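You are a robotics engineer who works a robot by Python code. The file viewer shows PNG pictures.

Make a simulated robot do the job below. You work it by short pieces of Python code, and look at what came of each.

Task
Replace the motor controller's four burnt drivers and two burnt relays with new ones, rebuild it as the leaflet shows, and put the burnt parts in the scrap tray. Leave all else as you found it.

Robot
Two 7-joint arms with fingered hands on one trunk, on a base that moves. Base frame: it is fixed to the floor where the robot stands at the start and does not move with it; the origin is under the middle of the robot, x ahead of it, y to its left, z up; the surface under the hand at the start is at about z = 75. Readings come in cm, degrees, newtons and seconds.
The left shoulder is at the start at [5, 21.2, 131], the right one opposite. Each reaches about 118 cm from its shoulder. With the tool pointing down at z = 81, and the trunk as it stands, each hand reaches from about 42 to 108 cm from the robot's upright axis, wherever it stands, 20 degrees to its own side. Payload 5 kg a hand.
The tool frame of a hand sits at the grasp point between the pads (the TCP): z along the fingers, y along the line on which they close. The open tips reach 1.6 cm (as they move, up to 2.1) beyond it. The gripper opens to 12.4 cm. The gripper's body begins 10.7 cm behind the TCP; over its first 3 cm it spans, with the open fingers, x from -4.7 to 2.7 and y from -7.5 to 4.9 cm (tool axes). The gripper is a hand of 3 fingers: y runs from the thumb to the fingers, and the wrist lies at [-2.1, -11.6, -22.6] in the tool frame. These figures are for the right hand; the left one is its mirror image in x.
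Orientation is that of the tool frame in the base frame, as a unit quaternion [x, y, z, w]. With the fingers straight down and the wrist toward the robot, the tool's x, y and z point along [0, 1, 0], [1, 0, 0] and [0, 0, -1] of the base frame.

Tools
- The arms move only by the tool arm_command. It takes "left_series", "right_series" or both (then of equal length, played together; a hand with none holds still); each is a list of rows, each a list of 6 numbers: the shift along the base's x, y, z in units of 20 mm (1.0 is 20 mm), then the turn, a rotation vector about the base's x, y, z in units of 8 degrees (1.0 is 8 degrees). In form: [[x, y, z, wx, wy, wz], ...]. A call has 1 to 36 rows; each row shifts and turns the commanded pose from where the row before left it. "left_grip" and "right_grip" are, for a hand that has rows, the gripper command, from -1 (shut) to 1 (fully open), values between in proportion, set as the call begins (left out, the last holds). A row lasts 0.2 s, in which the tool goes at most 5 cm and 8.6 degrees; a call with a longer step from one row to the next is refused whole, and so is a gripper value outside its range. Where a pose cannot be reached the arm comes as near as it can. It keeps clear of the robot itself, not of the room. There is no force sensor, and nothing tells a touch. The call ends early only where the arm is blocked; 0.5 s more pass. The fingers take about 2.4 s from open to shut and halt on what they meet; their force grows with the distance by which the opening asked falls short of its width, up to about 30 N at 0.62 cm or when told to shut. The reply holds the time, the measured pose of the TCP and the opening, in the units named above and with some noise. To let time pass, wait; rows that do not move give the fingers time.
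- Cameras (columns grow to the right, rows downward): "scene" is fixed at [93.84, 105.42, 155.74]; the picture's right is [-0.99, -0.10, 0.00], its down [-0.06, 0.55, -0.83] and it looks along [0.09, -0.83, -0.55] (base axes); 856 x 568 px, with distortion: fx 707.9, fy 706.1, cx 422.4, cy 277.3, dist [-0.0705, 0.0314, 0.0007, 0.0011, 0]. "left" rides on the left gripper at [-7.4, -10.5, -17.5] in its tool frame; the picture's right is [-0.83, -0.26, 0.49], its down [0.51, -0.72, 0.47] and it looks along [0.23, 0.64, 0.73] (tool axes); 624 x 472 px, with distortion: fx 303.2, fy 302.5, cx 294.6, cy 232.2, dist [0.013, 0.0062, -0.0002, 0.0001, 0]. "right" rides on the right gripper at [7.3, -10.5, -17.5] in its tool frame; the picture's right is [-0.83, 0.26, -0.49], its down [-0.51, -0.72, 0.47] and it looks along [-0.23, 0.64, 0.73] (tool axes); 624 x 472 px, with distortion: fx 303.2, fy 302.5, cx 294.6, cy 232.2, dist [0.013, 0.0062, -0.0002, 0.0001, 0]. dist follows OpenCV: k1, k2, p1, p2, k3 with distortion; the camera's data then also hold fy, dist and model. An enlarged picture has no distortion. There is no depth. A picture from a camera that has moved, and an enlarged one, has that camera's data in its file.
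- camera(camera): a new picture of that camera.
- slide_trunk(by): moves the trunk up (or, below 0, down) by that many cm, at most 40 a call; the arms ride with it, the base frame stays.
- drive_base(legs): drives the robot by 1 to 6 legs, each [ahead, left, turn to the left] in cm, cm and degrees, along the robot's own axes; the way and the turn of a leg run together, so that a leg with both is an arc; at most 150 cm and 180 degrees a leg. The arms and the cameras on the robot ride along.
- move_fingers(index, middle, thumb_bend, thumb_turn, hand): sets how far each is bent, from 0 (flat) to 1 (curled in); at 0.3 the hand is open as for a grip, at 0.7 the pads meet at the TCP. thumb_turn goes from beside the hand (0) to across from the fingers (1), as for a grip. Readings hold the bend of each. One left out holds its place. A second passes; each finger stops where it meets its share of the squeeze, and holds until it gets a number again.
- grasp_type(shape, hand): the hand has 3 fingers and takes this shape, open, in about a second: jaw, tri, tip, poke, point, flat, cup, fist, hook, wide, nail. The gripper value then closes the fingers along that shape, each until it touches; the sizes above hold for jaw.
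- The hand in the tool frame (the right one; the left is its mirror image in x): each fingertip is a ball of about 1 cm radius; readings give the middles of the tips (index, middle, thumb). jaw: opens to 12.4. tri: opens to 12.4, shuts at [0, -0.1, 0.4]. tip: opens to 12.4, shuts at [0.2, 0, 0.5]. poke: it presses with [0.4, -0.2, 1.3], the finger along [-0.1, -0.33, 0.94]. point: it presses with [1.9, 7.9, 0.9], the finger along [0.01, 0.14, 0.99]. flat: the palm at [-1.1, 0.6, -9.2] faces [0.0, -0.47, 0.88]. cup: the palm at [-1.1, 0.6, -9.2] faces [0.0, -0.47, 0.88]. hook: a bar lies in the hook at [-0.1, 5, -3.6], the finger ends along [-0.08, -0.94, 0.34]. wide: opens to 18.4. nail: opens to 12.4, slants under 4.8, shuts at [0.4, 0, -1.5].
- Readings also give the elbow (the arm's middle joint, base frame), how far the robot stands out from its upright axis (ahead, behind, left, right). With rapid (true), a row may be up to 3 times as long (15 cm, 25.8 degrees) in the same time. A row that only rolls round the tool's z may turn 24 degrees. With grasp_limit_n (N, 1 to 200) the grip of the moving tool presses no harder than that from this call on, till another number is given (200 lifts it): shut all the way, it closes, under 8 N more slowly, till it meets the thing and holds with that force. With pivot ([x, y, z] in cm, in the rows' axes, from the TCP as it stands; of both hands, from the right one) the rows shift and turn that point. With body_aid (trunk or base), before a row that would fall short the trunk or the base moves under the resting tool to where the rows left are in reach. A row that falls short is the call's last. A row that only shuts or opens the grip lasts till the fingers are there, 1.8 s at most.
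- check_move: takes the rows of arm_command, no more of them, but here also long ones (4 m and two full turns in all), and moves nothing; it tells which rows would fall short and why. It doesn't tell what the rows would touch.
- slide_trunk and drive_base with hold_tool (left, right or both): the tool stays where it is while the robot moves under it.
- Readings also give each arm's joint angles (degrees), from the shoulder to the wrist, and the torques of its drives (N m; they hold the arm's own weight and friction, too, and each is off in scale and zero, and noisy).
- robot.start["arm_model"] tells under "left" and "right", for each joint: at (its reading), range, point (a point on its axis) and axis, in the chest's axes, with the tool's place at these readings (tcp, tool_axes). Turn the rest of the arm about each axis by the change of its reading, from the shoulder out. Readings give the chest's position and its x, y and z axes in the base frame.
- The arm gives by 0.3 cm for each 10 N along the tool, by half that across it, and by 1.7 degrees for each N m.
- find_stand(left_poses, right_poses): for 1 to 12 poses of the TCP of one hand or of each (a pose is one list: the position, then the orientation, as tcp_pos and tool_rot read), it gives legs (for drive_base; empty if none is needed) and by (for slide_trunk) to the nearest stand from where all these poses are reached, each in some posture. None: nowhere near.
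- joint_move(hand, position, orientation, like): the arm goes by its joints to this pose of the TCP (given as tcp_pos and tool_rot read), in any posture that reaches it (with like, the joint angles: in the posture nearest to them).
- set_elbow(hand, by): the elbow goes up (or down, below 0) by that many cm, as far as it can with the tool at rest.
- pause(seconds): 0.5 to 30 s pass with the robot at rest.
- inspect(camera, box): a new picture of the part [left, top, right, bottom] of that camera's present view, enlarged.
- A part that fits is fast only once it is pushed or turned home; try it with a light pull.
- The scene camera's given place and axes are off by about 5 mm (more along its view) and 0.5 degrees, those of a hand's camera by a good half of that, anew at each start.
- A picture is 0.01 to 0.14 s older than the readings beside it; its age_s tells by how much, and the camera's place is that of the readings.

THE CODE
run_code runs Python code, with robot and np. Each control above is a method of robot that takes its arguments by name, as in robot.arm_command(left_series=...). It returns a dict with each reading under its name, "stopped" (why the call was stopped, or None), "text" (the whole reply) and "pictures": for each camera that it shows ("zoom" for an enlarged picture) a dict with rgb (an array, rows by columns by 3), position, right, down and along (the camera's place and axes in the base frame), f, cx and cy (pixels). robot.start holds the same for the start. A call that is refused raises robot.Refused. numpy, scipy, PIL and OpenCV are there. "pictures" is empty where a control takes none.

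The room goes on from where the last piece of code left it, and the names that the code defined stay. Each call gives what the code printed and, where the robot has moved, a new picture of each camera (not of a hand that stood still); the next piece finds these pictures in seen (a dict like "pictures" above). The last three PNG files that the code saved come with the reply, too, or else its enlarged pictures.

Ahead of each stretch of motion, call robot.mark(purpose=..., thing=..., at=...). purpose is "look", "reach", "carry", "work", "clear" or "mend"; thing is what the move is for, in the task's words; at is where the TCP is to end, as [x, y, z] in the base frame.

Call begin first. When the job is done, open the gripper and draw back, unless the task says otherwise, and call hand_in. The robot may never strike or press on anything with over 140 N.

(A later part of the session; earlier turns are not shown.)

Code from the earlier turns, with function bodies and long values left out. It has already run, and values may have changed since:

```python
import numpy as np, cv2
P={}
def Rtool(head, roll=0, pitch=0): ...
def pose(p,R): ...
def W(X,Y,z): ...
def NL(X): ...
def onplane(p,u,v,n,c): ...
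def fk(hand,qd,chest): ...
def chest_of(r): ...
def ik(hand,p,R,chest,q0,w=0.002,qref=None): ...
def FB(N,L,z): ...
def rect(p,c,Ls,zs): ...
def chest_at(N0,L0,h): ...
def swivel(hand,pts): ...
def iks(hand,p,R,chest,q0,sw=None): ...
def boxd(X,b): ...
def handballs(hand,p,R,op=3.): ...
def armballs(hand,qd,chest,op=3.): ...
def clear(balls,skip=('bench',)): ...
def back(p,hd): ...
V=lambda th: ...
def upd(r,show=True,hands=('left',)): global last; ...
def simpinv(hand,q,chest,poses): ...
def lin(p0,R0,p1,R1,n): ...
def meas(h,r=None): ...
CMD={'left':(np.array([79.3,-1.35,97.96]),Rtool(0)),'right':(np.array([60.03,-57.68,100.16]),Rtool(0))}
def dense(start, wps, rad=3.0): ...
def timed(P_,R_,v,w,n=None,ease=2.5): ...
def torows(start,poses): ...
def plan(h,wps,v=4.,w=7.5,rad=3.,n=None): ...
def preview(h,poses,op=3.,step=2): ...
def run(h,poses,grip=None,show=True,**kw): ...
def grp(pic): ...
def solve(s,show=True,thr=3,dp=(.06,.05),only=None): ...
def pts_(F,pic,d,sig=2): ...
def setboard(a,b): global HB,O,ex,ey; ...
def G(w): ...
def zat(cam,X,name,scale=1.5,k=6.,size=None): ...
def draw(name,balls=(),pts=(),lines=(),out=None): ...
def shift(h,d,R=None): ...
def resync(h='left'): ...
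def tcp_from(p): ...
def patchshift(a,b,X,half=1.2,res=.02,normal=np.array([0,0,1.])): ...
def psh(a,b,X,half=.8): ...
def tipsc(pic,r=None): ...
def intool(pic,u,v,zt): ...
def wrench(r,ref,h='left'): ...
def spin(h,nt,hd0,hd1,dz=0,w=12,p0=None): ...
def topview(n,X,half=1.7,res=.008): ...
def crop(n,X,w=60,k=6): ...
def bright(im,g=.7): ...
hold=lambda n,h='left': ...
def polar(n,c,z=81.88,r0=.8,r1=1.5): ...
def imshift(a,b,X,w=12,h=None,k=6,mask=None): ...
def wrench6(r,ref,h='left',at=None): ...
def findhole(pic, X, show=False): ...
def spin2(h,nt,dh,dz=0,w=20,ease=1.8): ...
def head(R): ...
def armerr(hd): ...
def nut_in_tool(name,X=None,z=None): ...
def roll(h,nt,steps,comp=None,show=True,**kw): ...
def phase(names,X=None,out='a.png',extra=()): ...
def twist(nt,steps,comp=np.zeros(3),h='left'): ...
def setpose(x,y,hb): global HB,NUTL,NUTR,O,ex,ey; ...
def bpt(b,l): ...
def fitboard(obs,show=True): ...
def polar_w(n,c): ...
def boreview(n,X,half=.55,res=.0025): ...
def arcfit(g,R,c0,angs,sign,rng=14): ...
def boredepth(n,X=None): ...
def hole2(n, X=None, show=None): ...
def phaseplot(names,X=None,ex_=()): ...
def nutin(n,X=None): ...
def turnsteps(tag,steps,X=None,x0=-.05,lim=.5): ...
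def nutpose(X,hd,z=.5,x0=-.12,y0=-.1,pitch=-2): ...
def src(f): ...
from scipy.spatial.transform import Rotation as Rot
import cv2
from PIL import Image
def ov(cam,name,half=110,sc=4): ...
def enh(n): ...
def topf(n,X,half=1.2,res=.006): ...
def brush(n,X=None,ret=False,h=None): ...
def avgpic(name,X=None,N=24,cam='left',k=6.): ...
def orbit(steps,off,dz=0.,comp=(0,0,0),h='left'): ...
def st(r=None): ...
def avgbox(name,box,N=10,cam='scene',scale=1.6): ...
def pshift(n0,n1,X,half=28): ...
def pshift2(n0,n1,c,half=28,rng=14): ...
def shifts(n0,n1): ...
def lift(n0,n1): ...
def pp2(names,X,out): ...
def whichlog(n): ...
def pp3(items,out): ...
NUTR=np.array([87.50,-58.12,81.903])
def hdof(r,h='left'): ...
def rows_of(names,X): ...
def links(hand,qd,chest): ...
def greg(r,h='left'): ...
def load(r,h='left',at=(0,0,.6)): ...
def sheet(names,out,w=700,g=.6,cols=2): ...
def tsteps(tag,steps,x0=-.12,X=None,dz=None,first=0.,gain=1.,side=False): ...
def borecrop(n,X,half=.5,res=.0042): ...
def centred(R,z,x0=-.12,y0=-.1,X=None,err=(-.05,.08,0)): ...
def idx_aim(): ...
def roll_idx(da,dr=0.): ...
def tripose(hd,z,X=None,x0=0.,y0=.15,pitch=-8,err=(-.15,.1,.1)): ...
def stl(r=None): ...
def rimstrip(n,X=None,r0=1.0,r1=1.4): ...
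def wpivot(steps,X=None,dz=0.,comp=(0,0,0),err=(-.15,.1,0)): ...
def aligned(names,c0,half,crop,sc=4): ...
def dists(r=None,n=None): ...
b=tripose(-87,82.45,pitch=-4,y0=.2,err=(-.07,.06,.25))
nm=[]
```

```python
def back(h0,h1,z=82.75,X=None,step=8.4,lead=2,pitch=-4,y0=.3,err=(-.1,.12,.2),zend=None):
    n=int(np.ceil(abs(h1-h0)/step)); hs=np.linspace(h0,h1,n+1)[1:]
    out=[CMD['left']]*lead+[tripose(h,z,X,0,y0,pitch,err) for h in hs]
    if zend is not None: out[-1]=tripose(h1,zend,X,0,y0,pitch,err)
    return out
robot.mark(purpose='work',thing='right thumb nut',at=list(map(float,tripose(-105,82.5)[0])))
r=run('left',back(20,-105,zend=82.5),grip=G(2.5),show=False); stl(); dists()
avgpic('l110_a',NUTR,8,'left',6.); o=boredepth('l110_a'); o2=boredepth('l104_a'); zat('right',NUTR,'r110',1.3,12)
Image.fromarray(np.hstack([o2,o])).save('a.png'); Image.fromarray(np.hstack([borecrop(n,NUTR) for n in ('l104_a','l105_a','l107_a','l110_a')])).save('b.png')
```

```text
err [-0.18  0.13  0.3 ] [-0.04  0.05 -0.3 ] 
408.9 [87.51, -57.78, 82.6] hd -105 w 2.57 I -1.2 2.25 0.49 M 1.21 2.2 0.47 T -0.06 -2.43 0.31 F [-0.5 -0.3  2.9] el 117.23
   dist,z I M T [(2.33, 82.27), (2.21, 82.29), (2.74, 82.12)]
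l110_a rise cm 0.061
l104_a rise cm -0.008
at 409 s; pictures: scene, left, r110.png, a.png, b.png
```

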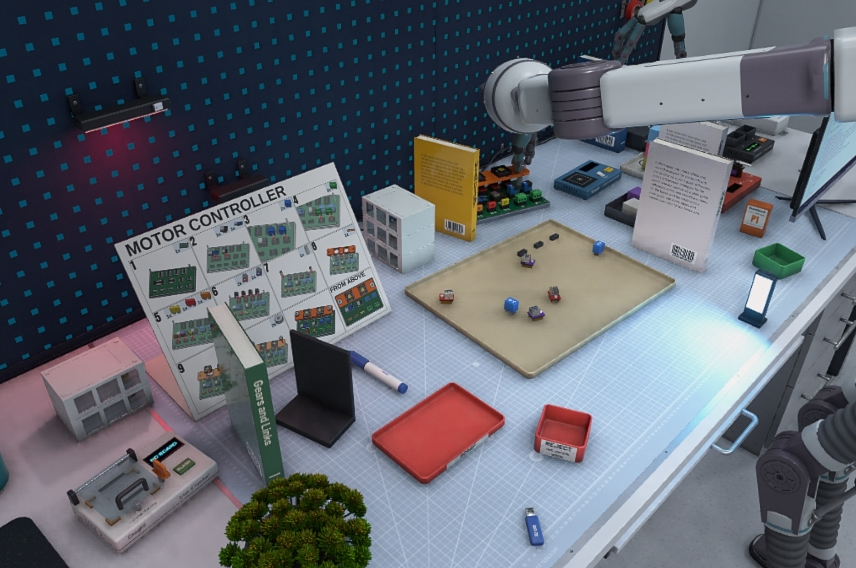

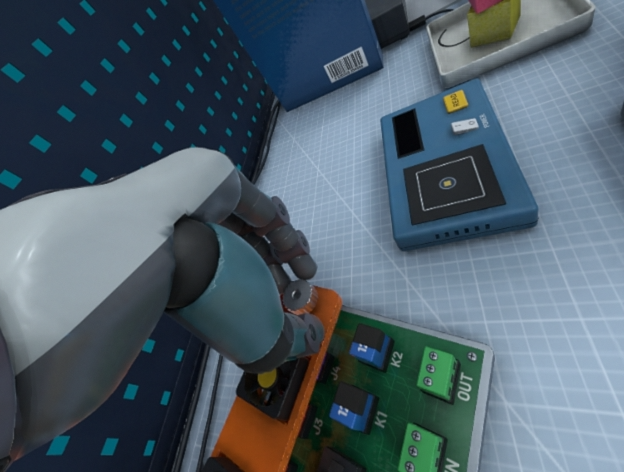

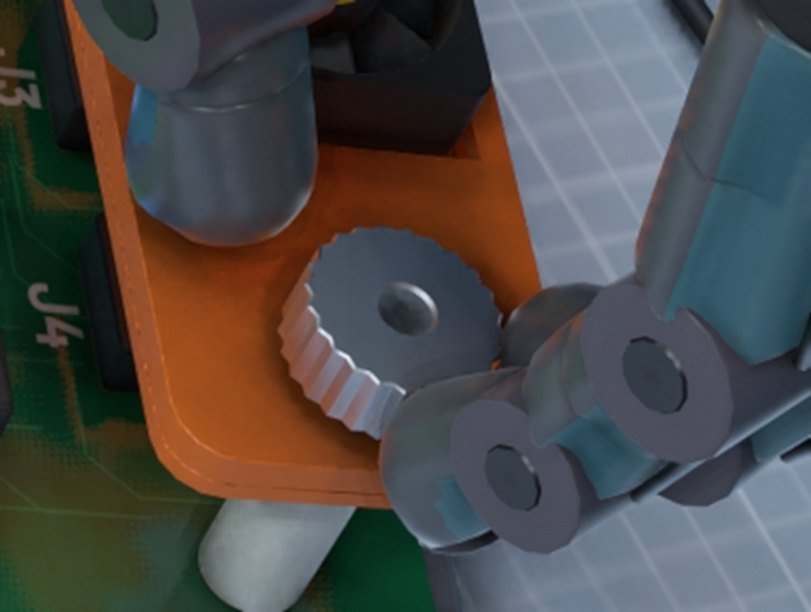

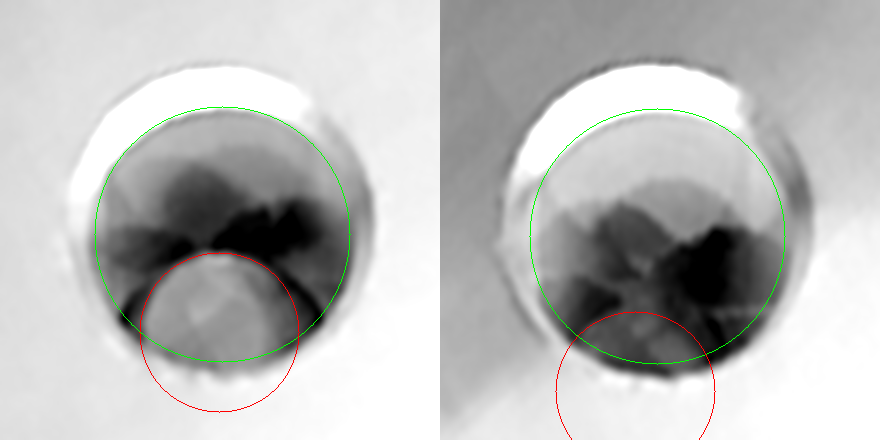

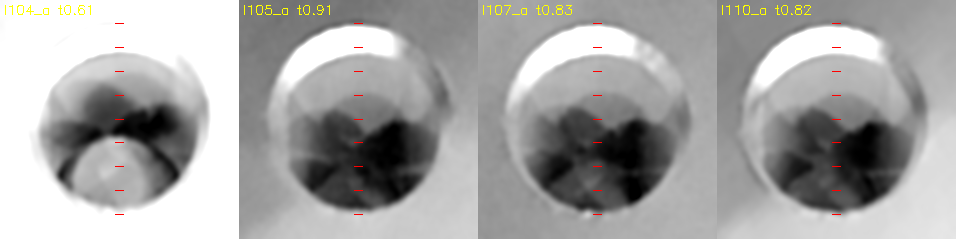

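```python
robot.mark(purpose='work',thing='right thumb nut',at=list(map(float,CMD['left'][0])))
r=run('left',[shift('left',[0,0,-.08])]*9,grip=-1,show=False); stl(); dists(); zat('left',NUTR,'l111_s',1.,6)
nm=['l111_s']
for k,(a,dz) in enumerate([([7,7,6],0),([8,8,4],0),([8,8,4],.08),([8,8,4],0),([8,8,4],0),([8,8,4],0)]):
    r=run('left',wpivot(a,dz=dz,err=(-.12,.15,0)),show=False); stl(); dists(); nm.append('l111_%d'%k); zat('left',NUTR,nm[-1],1.,6)
    if r['left_tcp_pos'][2]>82.9 or abs(r['left_fingertips'][2][0])>.6: break
Image.fromarray(rows_of(['l110_a']+nm,NUTR)).save('a.png')
zat('scene',NUTR,'s111',1.3,12)
```

```text
err [-0.01  0.34  0.32] [ 0.06 -0.08 -0.17] 
411.6 [87.68, -57.57, 82.54] hd -105 w 0.6 I -1.45 1.24 0.5 M 1.32 1.55 0.47 T 0.06 -1.07 0.27 F [-0.8  2.5  4.5] el 116.91
   dist,z I M T [(1.58, 82.12), (1.68, 82.18), (1.63, 82.2)]
  err [-0.17  0.24  0.33] [0.08 0.29 0.04] 
413.0 [87.39, -57.67, 82.55] hd -85 w 0.64 I -1.28 1.38 0.5 M 1.25 1.5 0.49 T 0.06 -1.07 0.27 F [1.8 4.5 5.1] el 122.61
   dist,z I M T [(1.65, 82.15), (1.59, 82.16), (1.51, 82.21)]
  err [-0.59  0.21  0.24] [-0.05  0.29 -0.05] 
414.2 [86.85, -57.74, 82.46] hd -65 w 0.65 I -1.26 0.89 0.37 M 1.23 1.79 0.62 T -0.08 -1.06 0.23 F [4.4 1.  3.3] el 122.88
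   dist,z I M T [(1.72, 82.16), (1.45, 81.96), (1.74, 82.16)]
  err [-0.45 -0.04  0.22] [-0.34  0.01 -0.3 ] 
415.2 [86.9, -58.07, 82.52] hd -45 w 0.57 I -1.27 0.77 0.35 M 1.23 1.79 0.62 T -0.08 -1.06 0.23 F [5.6 6.8 5.2] el 121.3
   dist,z I M T [(1.7, 82.23), (1.61, 82.03), (1.57, 82.21)]
  err [-0.45 -0.24  0.24] [-0.57  0.14 -0.28] 
416.1 [86.83, -58.38, 82.54] hd -25 w 0.57 I -1.27 0.77 0.35 M 1.23 1.79 0.62 T -0.08 -1.06 0.23 F [6.8 3.6 1.5] el 120.03
   dist,z I M T [(1.82, 82.26), (1.51, 82.04), (1.65, 82.24)]
  err [-0.36 -0.19  0.1 ] [-0.37  0.04 -0.61] 
417.1 [86.9, -58.46, 82.4] hd -6 w 0.57 I -1.27 0.77 0.35 M 1.23 1.79 0.62 T -0.19 -1.13 0.29 F [10.4  2.2  2. ] el 119.13
   dist,z I M T [(1.68, 82.11), (1.51, 81.9), (1.77, 82.03)]
  err [-0.2  -0.21  0.19] [-0.43 -0.06 -0.06] 
418.2 [87.08, -58.6, 82.49] hd 15 w 0.56 I -1.27 0.77 0.35 M 1.28 1.69 0.68 T -0.19 -1.13 0.29 F [ 8.4  5.2 -0.1] el 118.04
   dist,z I M T [(1.65, 82.2), (1.51, 81.92), (1.73, 82.12)]
code35:8: RuntimeWarning: invalid value encountered in power
  def bright(im,g=.7): return (255*(im/255.)**g).astype(np.uint8)
code35:8: RuntimeWarning: invalid value encountered in cast
  def bright(im,g=.7): return (255*(im/255.)**g).astype(np.uint8)
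at 418 s; pictures: scene, left, l111_5.png, a.png, s111.png
```

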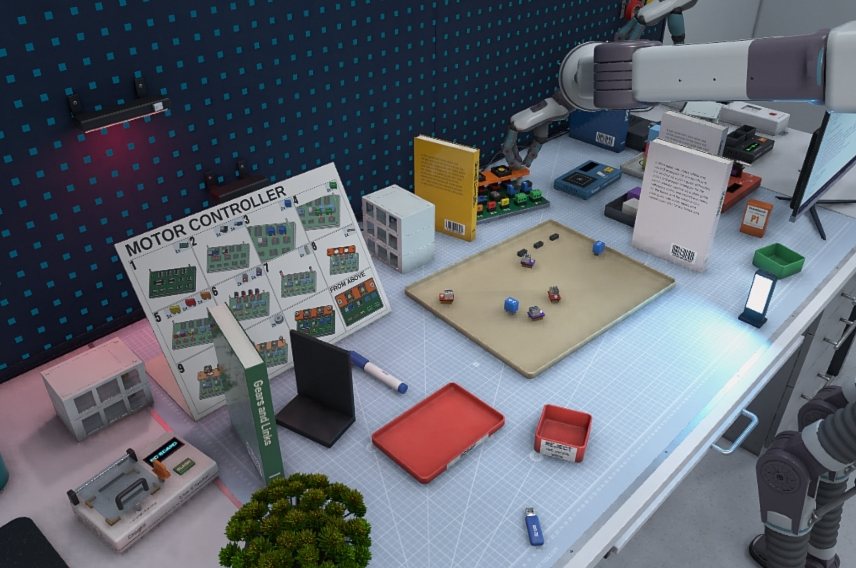

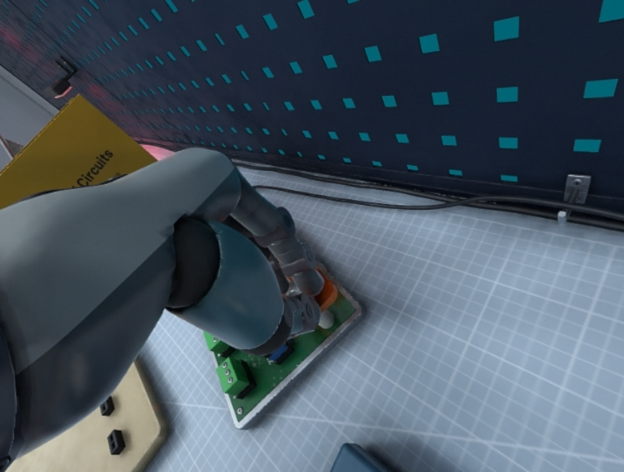

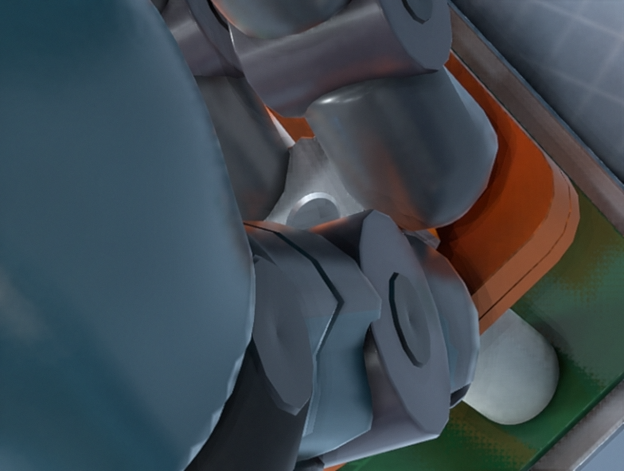

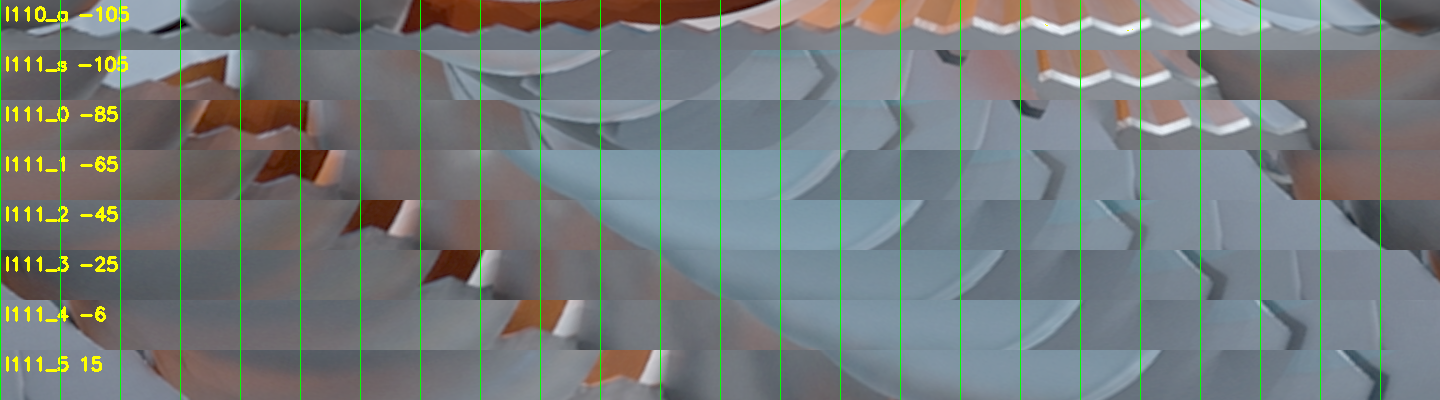

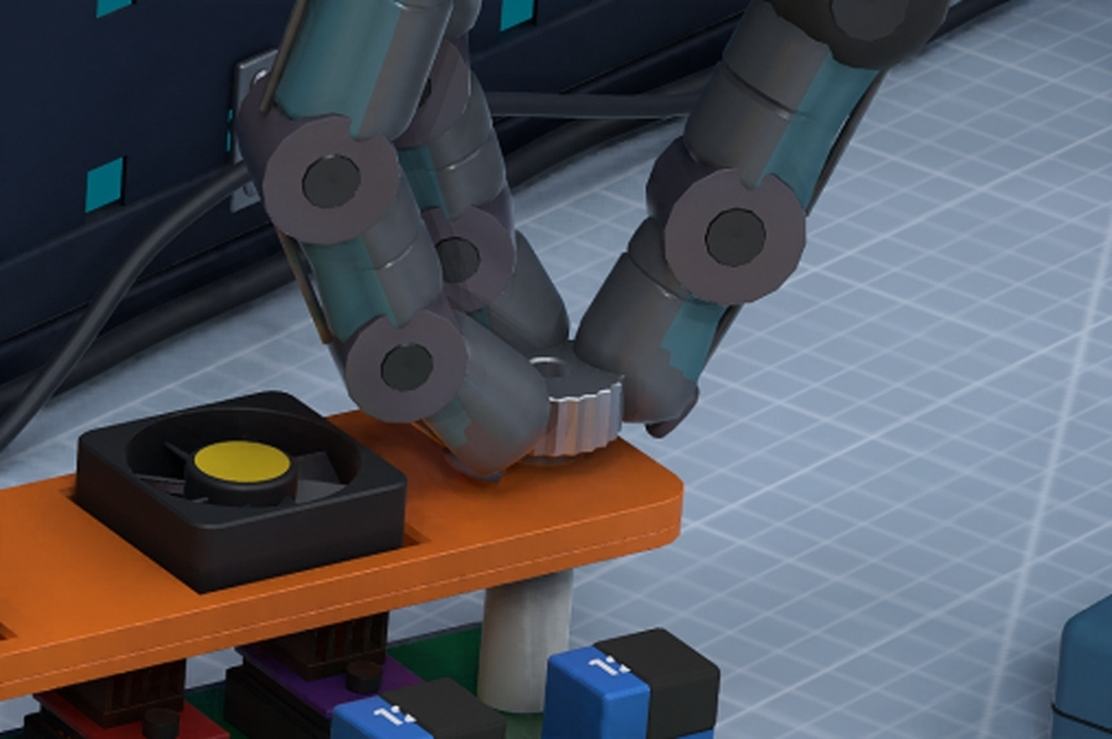

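```python
print(P['s111']['rgb'].shape,P['s111'].get('scale'))
for a_,b_ in (('s102_6','s111'),('s101_0','s111')):
    print('plate corner',pshift2(a_,b_,(505,385),28),'fan',pshift2(a_,b_,(160,420),30),'spacer',pshift2(a_,b_,(400,470),30))
im=aligned(['s101_0','s109','s111'],(505,385),28,(385,245,500,375))
for y in range(0,im.shape[0],40): cv2.line(im,(0,y),(im.shape[1],y),(0,255,0),1)
Image.fromarray(im).save('a.png')
```

```text
(569, 856, 3) 1.3
plate corner [ 2.04 -0.82] fan [ 2.55 -0.08] spacer [ 1.6  -0.46]
plate corner [ 1.99 -0.69] fan [ 2.47 -0.24] spacer [ 1.46 -0.2 ]
at 418 s; pictures: a.png
```

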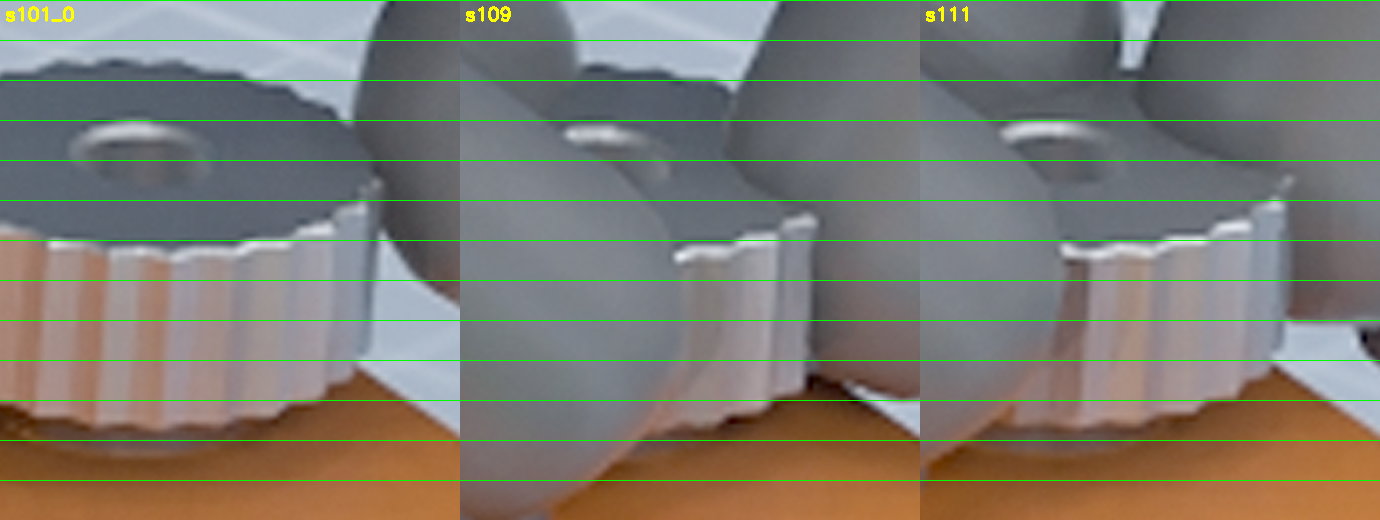

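```python
pc,Rc_=CMD['left']; d=Rc_@np.array([-.4,-.22,0]); d[2]=0
robot.mark(purpose='work',thing='right thumb nut',at=list(map(float,pc+[0,0,.5])))
r=run('left',[shift('left',d+[0,0,.15])],show=False); stl(); dists(); zat('scene',NUTR,'s112_0',1.3,12)
r=run('left',[shift('left',[0,0,.2])],show=False); stl(); dists(); zat('scene',NUTR,'s112_1',1.3,12)
im=aligned(['s111','s112_0','s112_1'],(505,385),28,(385,245,500,375))
for y in range(0,im.shape[0],40): cv2.line(im,(0,y),(im.shape[1],y),(0,255,0),1)
Image.fromarray(im).save('a.png')
```

```text
err [-0.15  0.21  0.03] [-0.12 -0.02  0.04] 
418.7 [87.02, -58.62, 82.48] hd 15 w 0.56 I -1.24 0.64 0.36 M 1.28 1.69 0.68 T -0.1 -1.08 0.29 F [ 0.2  3.8 -1.7] el 118.09
   dist,z I M T [(1.6, 82.17), (1.47, 81.92), (1.71, 82.12)]
  err [-0.15  0.2  -0.14] [-0.21  0.05  0.11] 
419.2 [87.02, -58.63, 82.51] hd 15 w 0.55 I -1.24 0.64 0.36 M 1.28 1.69 0.68 T -0.1 -1.08 0.29 F [-0.4  3.5 -5.7] el 118.21
   dist,z I M T [(1.61, 82.2), (1.46, 81.94), (1.72, 82.15)]
at 419 s; pictures: scene, s112_0.png, s112_1.png, a.png
```

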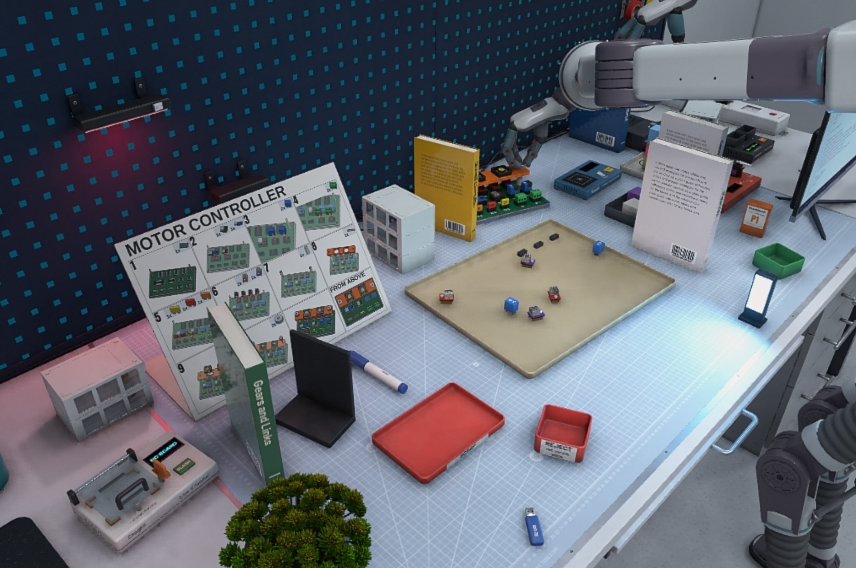

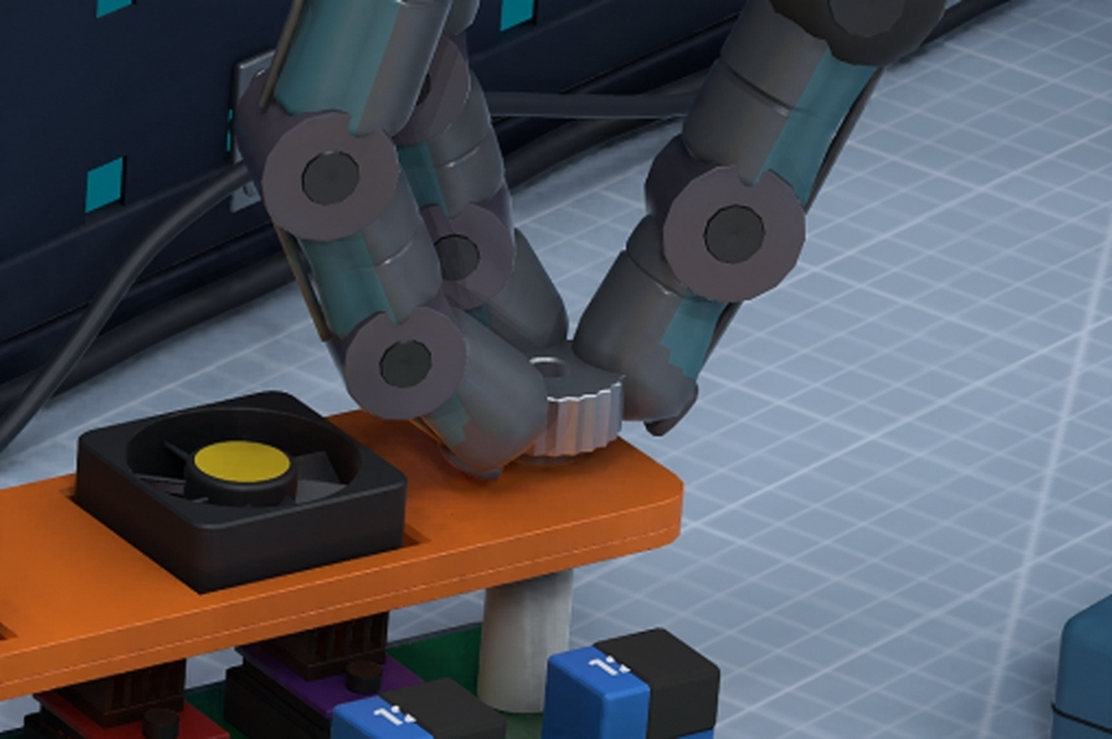

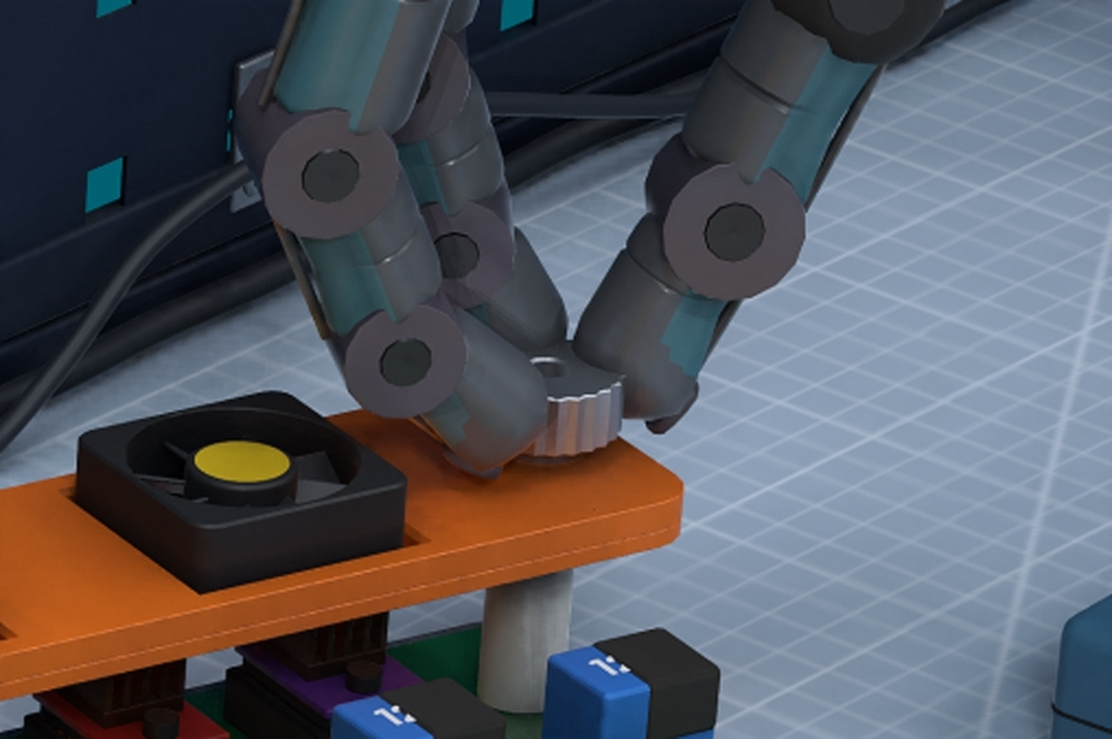

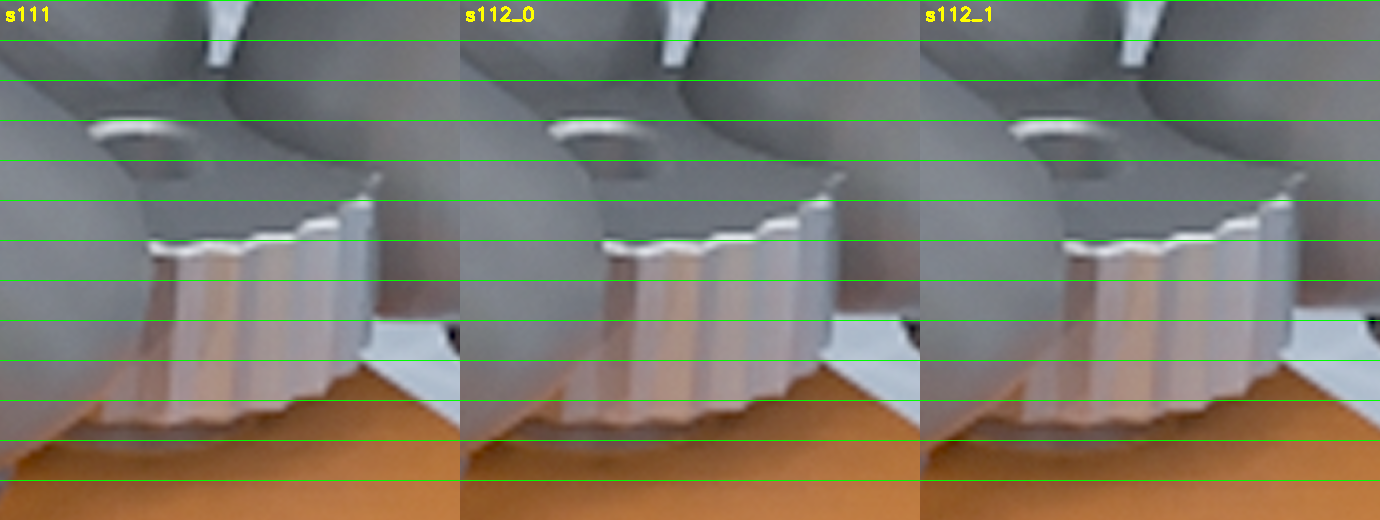

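```python
def spin(steps,off=(0,.45),dz=0.,comp=(0,0,0)): return orbit(steps,off,dz,comp)
Rm=Rot.from_quat(last['left_tool_rot']).as_matrix(); off=Rm.T@(NUTR-np.array(last['left_tcp_pos'])); print(off)
nm=['s112_1']; zat('left',NUTR,'l113_s',1.,6); ln=['l113_s']
for k in range(3):
    r=run('left',wpivot([-5.5,-5.5],err=(-.15,.15,0)),show=False); stl(); dists(); nm.append('s113_%d'%k); zat('scene',NUTR,nm[-1],1.3,12); ln.append('l113_%d'%k); zat('left',NUTR,ln[-1],1.,6)
    if r['left_tcp_pos'][2]>82.95: break
im=aligned(nm,(505,385),28,(385,245,485,375),3)
for y in range(0,im.shape[0],30): cv2.line(im,(0,y),(im.shape[1],y),(0,255,0),1)
Image.fromarray(im).save('a.png'); sheet(ln,'b.png')
```

```text
[0.369 0.554 0.645]
  err [-0.12  0.22 -0.11] [ 0.01 -0.06  0.38] 
420.0 [86.95, -58.51, 82.54] hd 4 w 0.54 I -1.38 0.9 0.42 M 1.28 1.69 0.68 T -0.24 -1.11 0.3 F [ 1.   2.7 -8. ] el 118.32
   dist,z I M T [(1.76, 82.18), (1.49, 81.98), (1.76, 82.16)]
  err [-0.1   0.18 -0.12] [ 0.24 -0.07  0.11] 
420.7 [86.89, -58.43, 82.53] hd -7 w 0.52 I -1.38 0.9 0.42 M 1.28 1.69 0.68 T -0.24 -1.11 0.3 F [-0.3  2.7 -7.8] el 119.29
   dist,z I M T [(1.8, 82.17), (1.47, 81.98), (1.77, 82.15)]
  err [-0.09  0.14 -0.04] [-0.04 -0.1  -0.07] 
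421.6 [86.85, -58.34, 82.61] hd -18 w 0.4 I -1.38 0.9 0.42 M 1.28 1.69 0.68 T -0.24 -1.11 0.3 F [ 1.5  2.4 -6.1] el 119.74
   dist,z I M T [(1.83, 82.26), (1.47, 82.05), (1.76, 82.23)]
at 422 s; pictures: scene, left, l113_2.png, a.png, b.png
```

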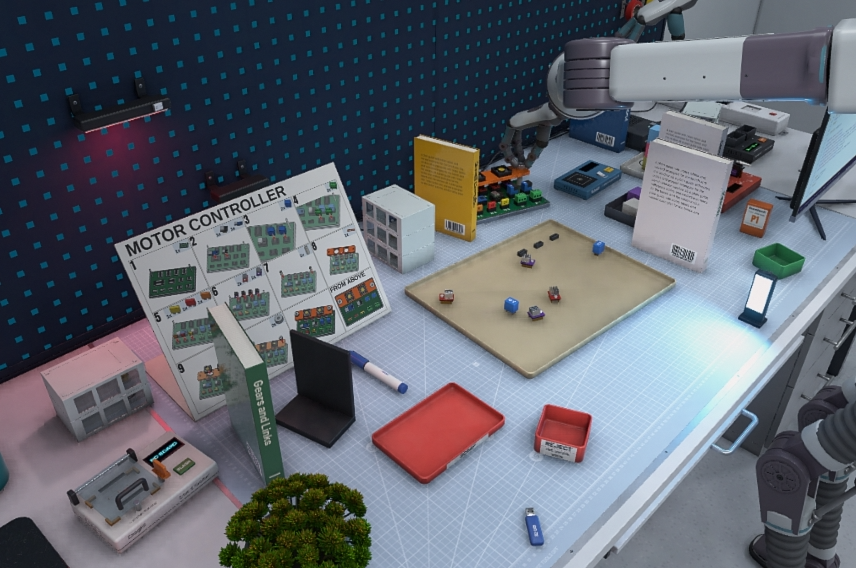

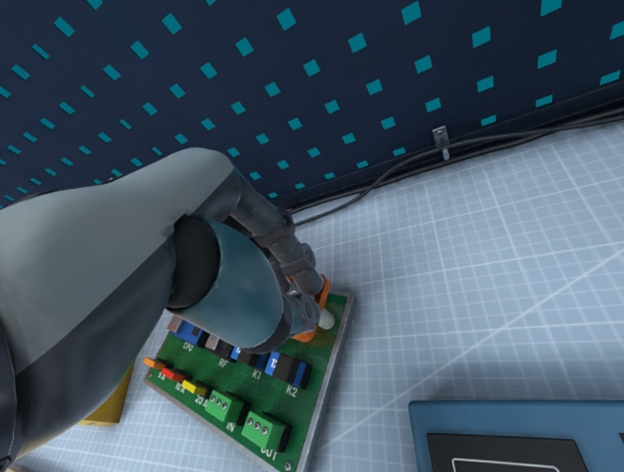

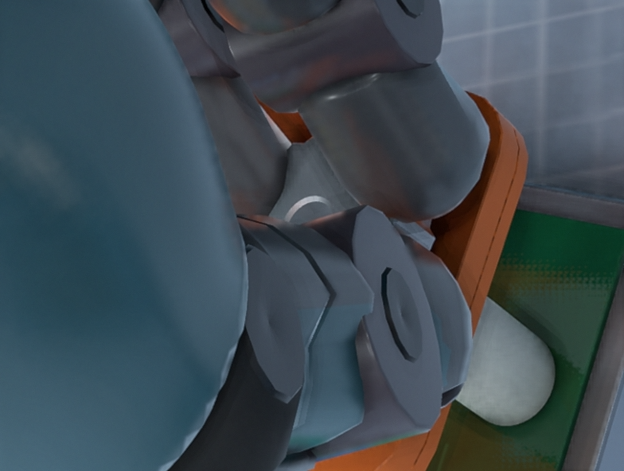

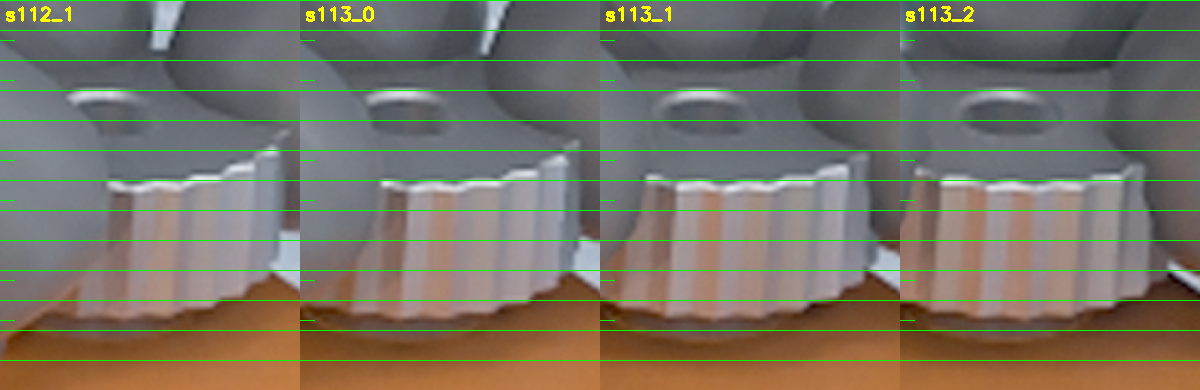

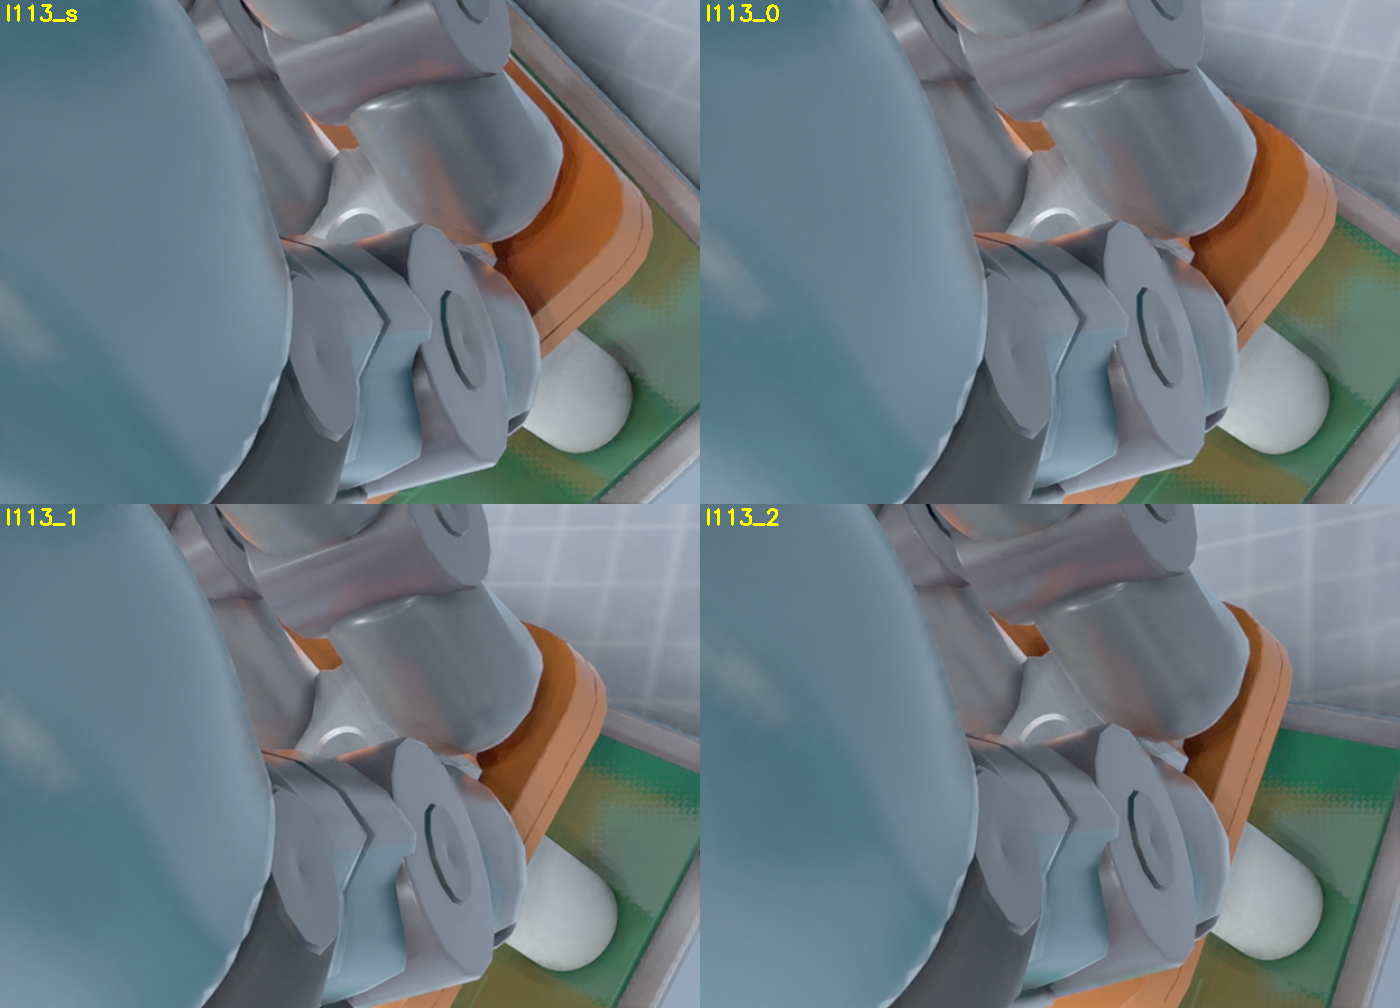

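```python
r=run('left',wpivot([-8]*5,err=(-.15,.15,0)),show=False); stl(); dists(); zat('left',NUTR,'l114_0',1.,6); zat('right',NUTR,'r114_0',1.,12)
if r['left_tcp_pos'][2]<82.95:
    r=run('left',wpivot([-8]*5,err=(-.15,.15,0)),show=False); stl(); dists(); zat('left',NUTR,'l114_1',1.,6); zat('right',NUTR,'r114_1',1.,12)
sheet(['l114_0','l114_1','r114_0','r114_1'],'a.png')
```

```text
err [-0.07  0.11  0.02] [-0.07  0.06  0.08] 
422.9 [86.9, -57.86, 82.67] hd -58 w 0.32 I -1.29 0.93 0.56 M 1.34 1.87 0.62 T -0.18 -0.99 0.32 F [ 1.1 -2.3 -3.1] el 122.38
   dist,z I M T [(1.72, 82.18), (1.68, 82.18), (1.6, 82.28)]
  err [-0.03  0.12  0.09] [-0.15 -0.15  0.09] 
424.4 [87.29, -57.49, 82.74] hd -98 w 0.29 I -1.29 0.93 0.56 M 1.31 1.82 0.66 T -0.18 -0.99 0.32 F [-0.8  0.1 -2. ] el 119.6
   dist,z I M T [(1.63, 82.24), (1.63, 82.22), (1.63, 82.35)]
at 424 s; pictures: scene, left, l114_1.png, r114_1.png, a.png
```

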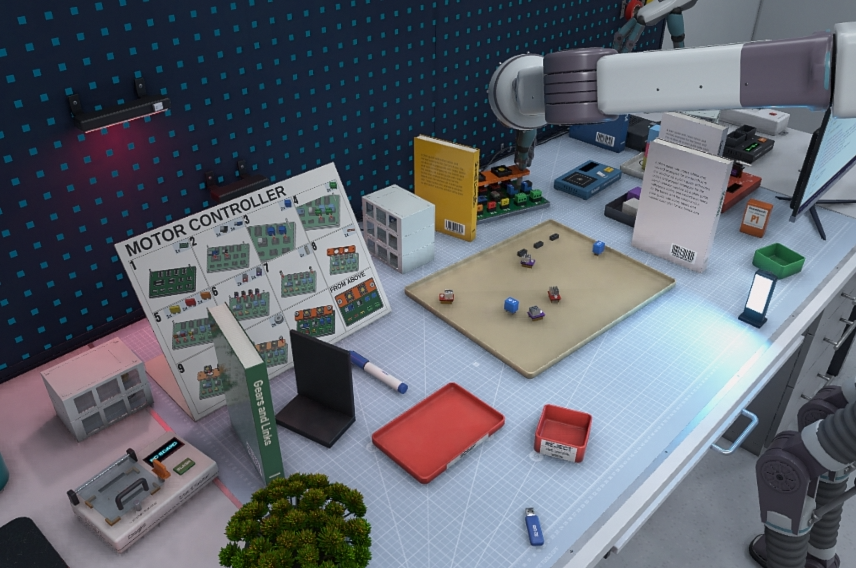

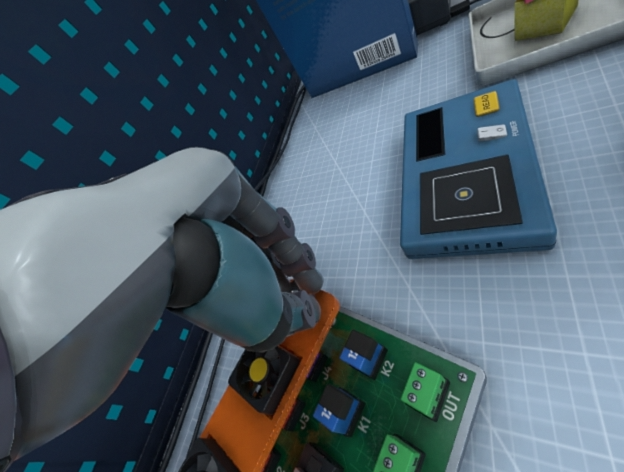

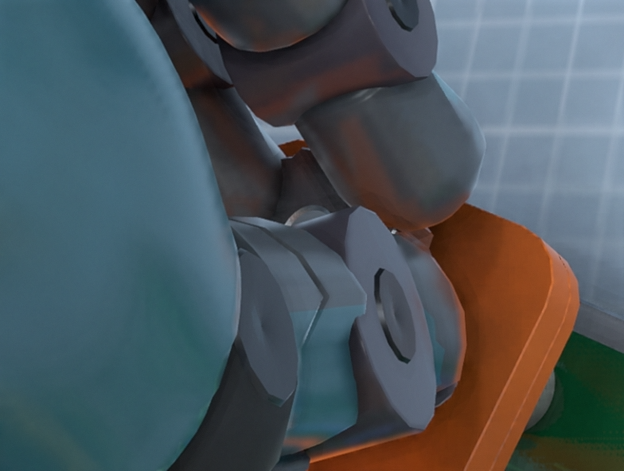

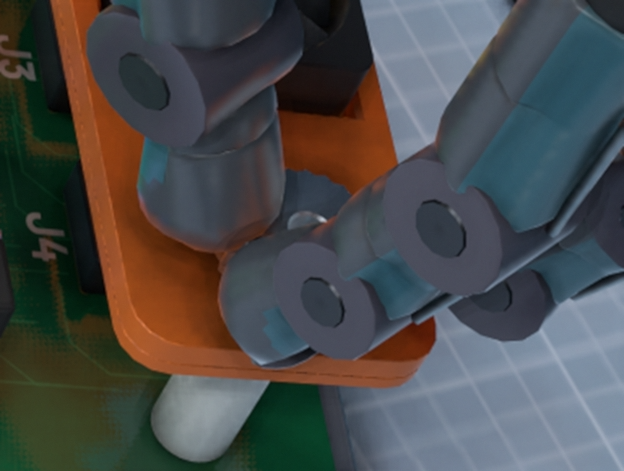

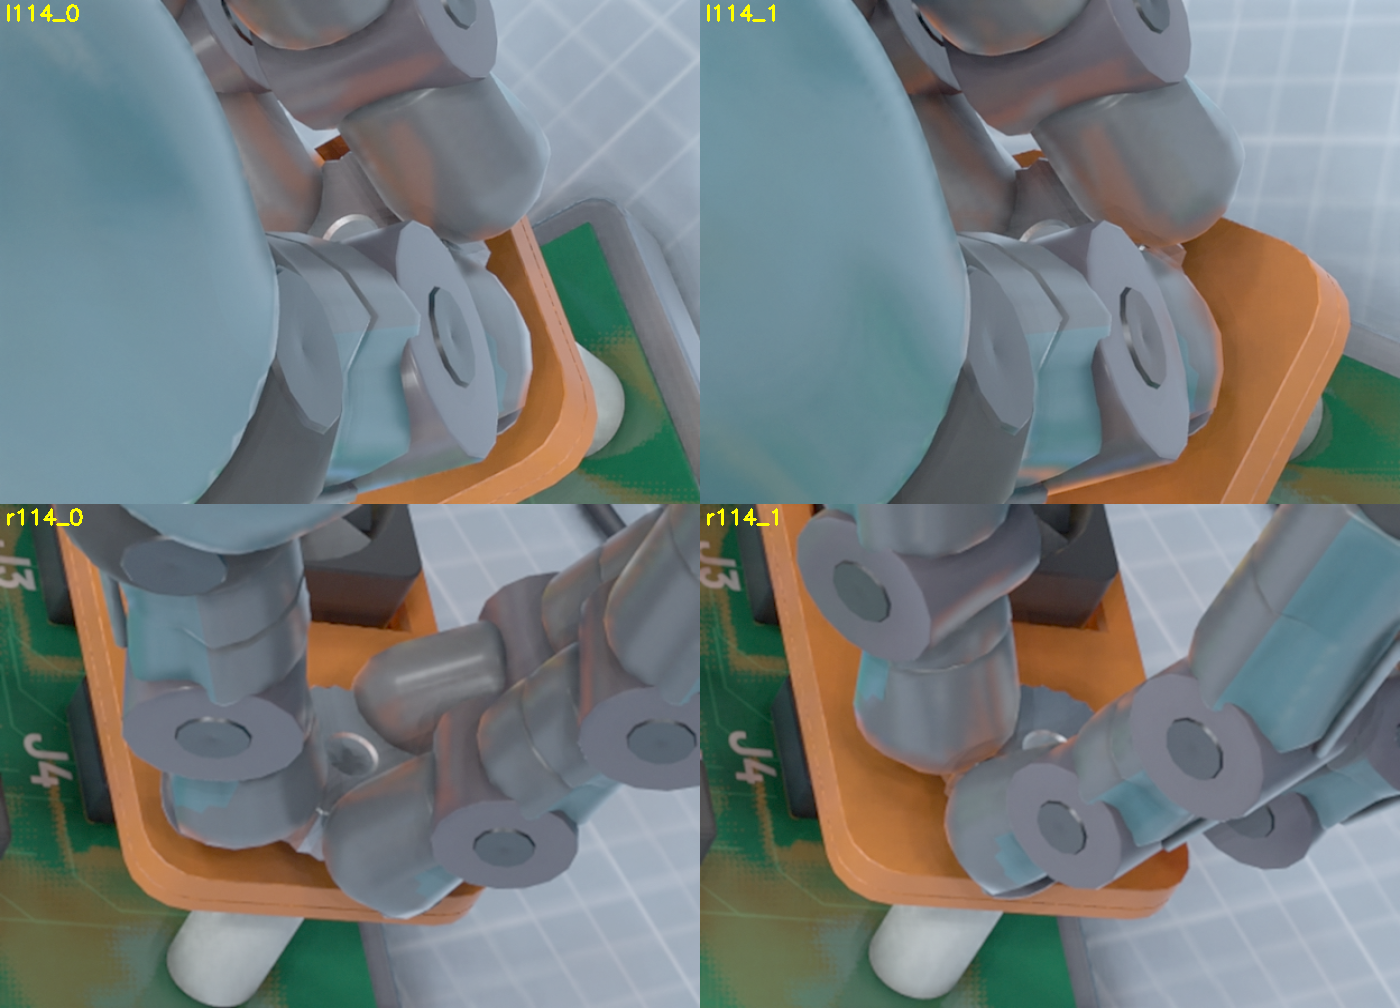

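```python
avgpic('r114_2',NUTR,10,'right',12.)
im=aligned(['r110','r114_0','r114_2','r106_2'],(135,340),45,(255,150,395,290),2)
for y in range(0,im.shape[0],20): cv2.line(im,(0,y),(im.shape[1],y),(0,255,0),1)
for x in range(0,im.shape[1],40): cv2.line(im,(x,0),(x,im.shape[0]),(0,255,0),1)
Image.fromarray(cv2.resize(im,None,fx=1.3,fy=1.3)).save('a.png')
avgpic('s114',NUTR,8,'scene',12.); Image.fromarray(bright(np.clip(P['s114']['rgb'],0,255).astype(np.uint8),.6)).save('b.png')
```

```text
at 424 s; pictures: a.png, b.png
```

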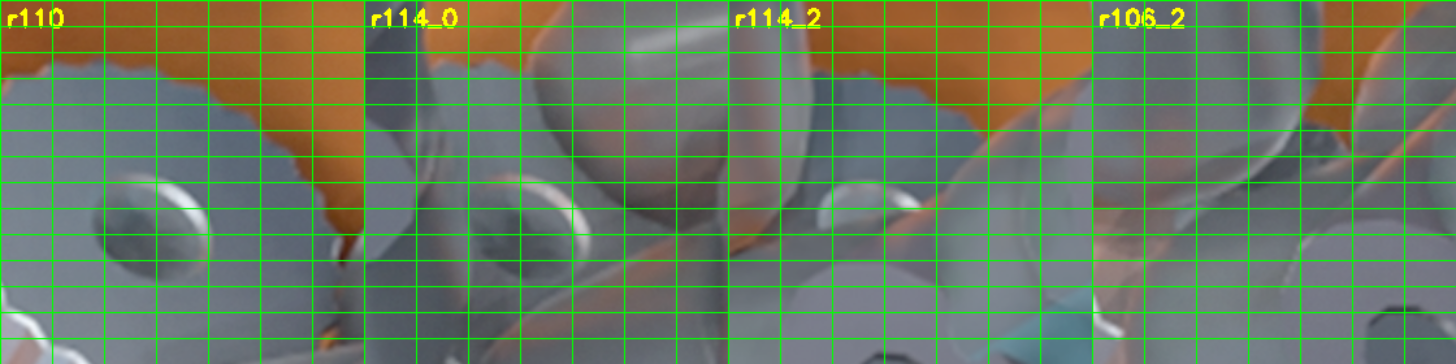

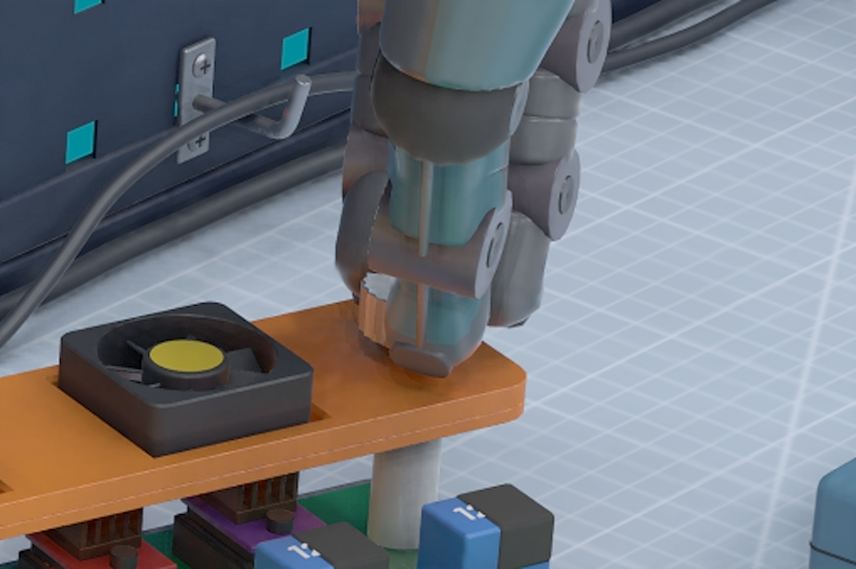

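```python
ln=[]
for k,(a,dz) in enumerate([([8]*5,.1),([8]*5,0),([8]*3,0)]):
    r=run('left',wpivot(a,dz=dz,err=(-.15,.15,0)),show=False); stl(); dists(); ln.append('l115_%d'%k); zat('left',NUTR,ln[-1],1.,6)
    if r['left_tcp_pos'][2]>83.0: break
avgpic('s115',NUTR,8,'scene',12.)
Image.fromarray(rows_of(['l114_0','l114_1']+ln,NUTR)).save('b.png')
im=aligned(['s101_0','s113_0','s115'],(505,385),28,(385,245,500,375))
for y in range(0,im.shape[0],40): cv2.line(im,(0,y),(im.shape[1],y),(0,255,0),1)
Image.fromarray(im).save('a.png')
```

```text
err [-0.18 -0.16  0.41] [-0.48 -0.19 -0.18] 
425.8 [86.79, -58.13, 83.16] hd -58 w 0.47 I -1.08 0.5 0.29 M 1.19 1.89 0.58 T 0.26 -0.65 0.17 F [ 4.8 -2.   3.8] el 123.8
   dist,z I M T [(1.7, 82.91), (1.67, 82.73), (1.06, 82.94)]
at 426 s; pictures: scene, left, l115_0.png, b.png, a.png
```

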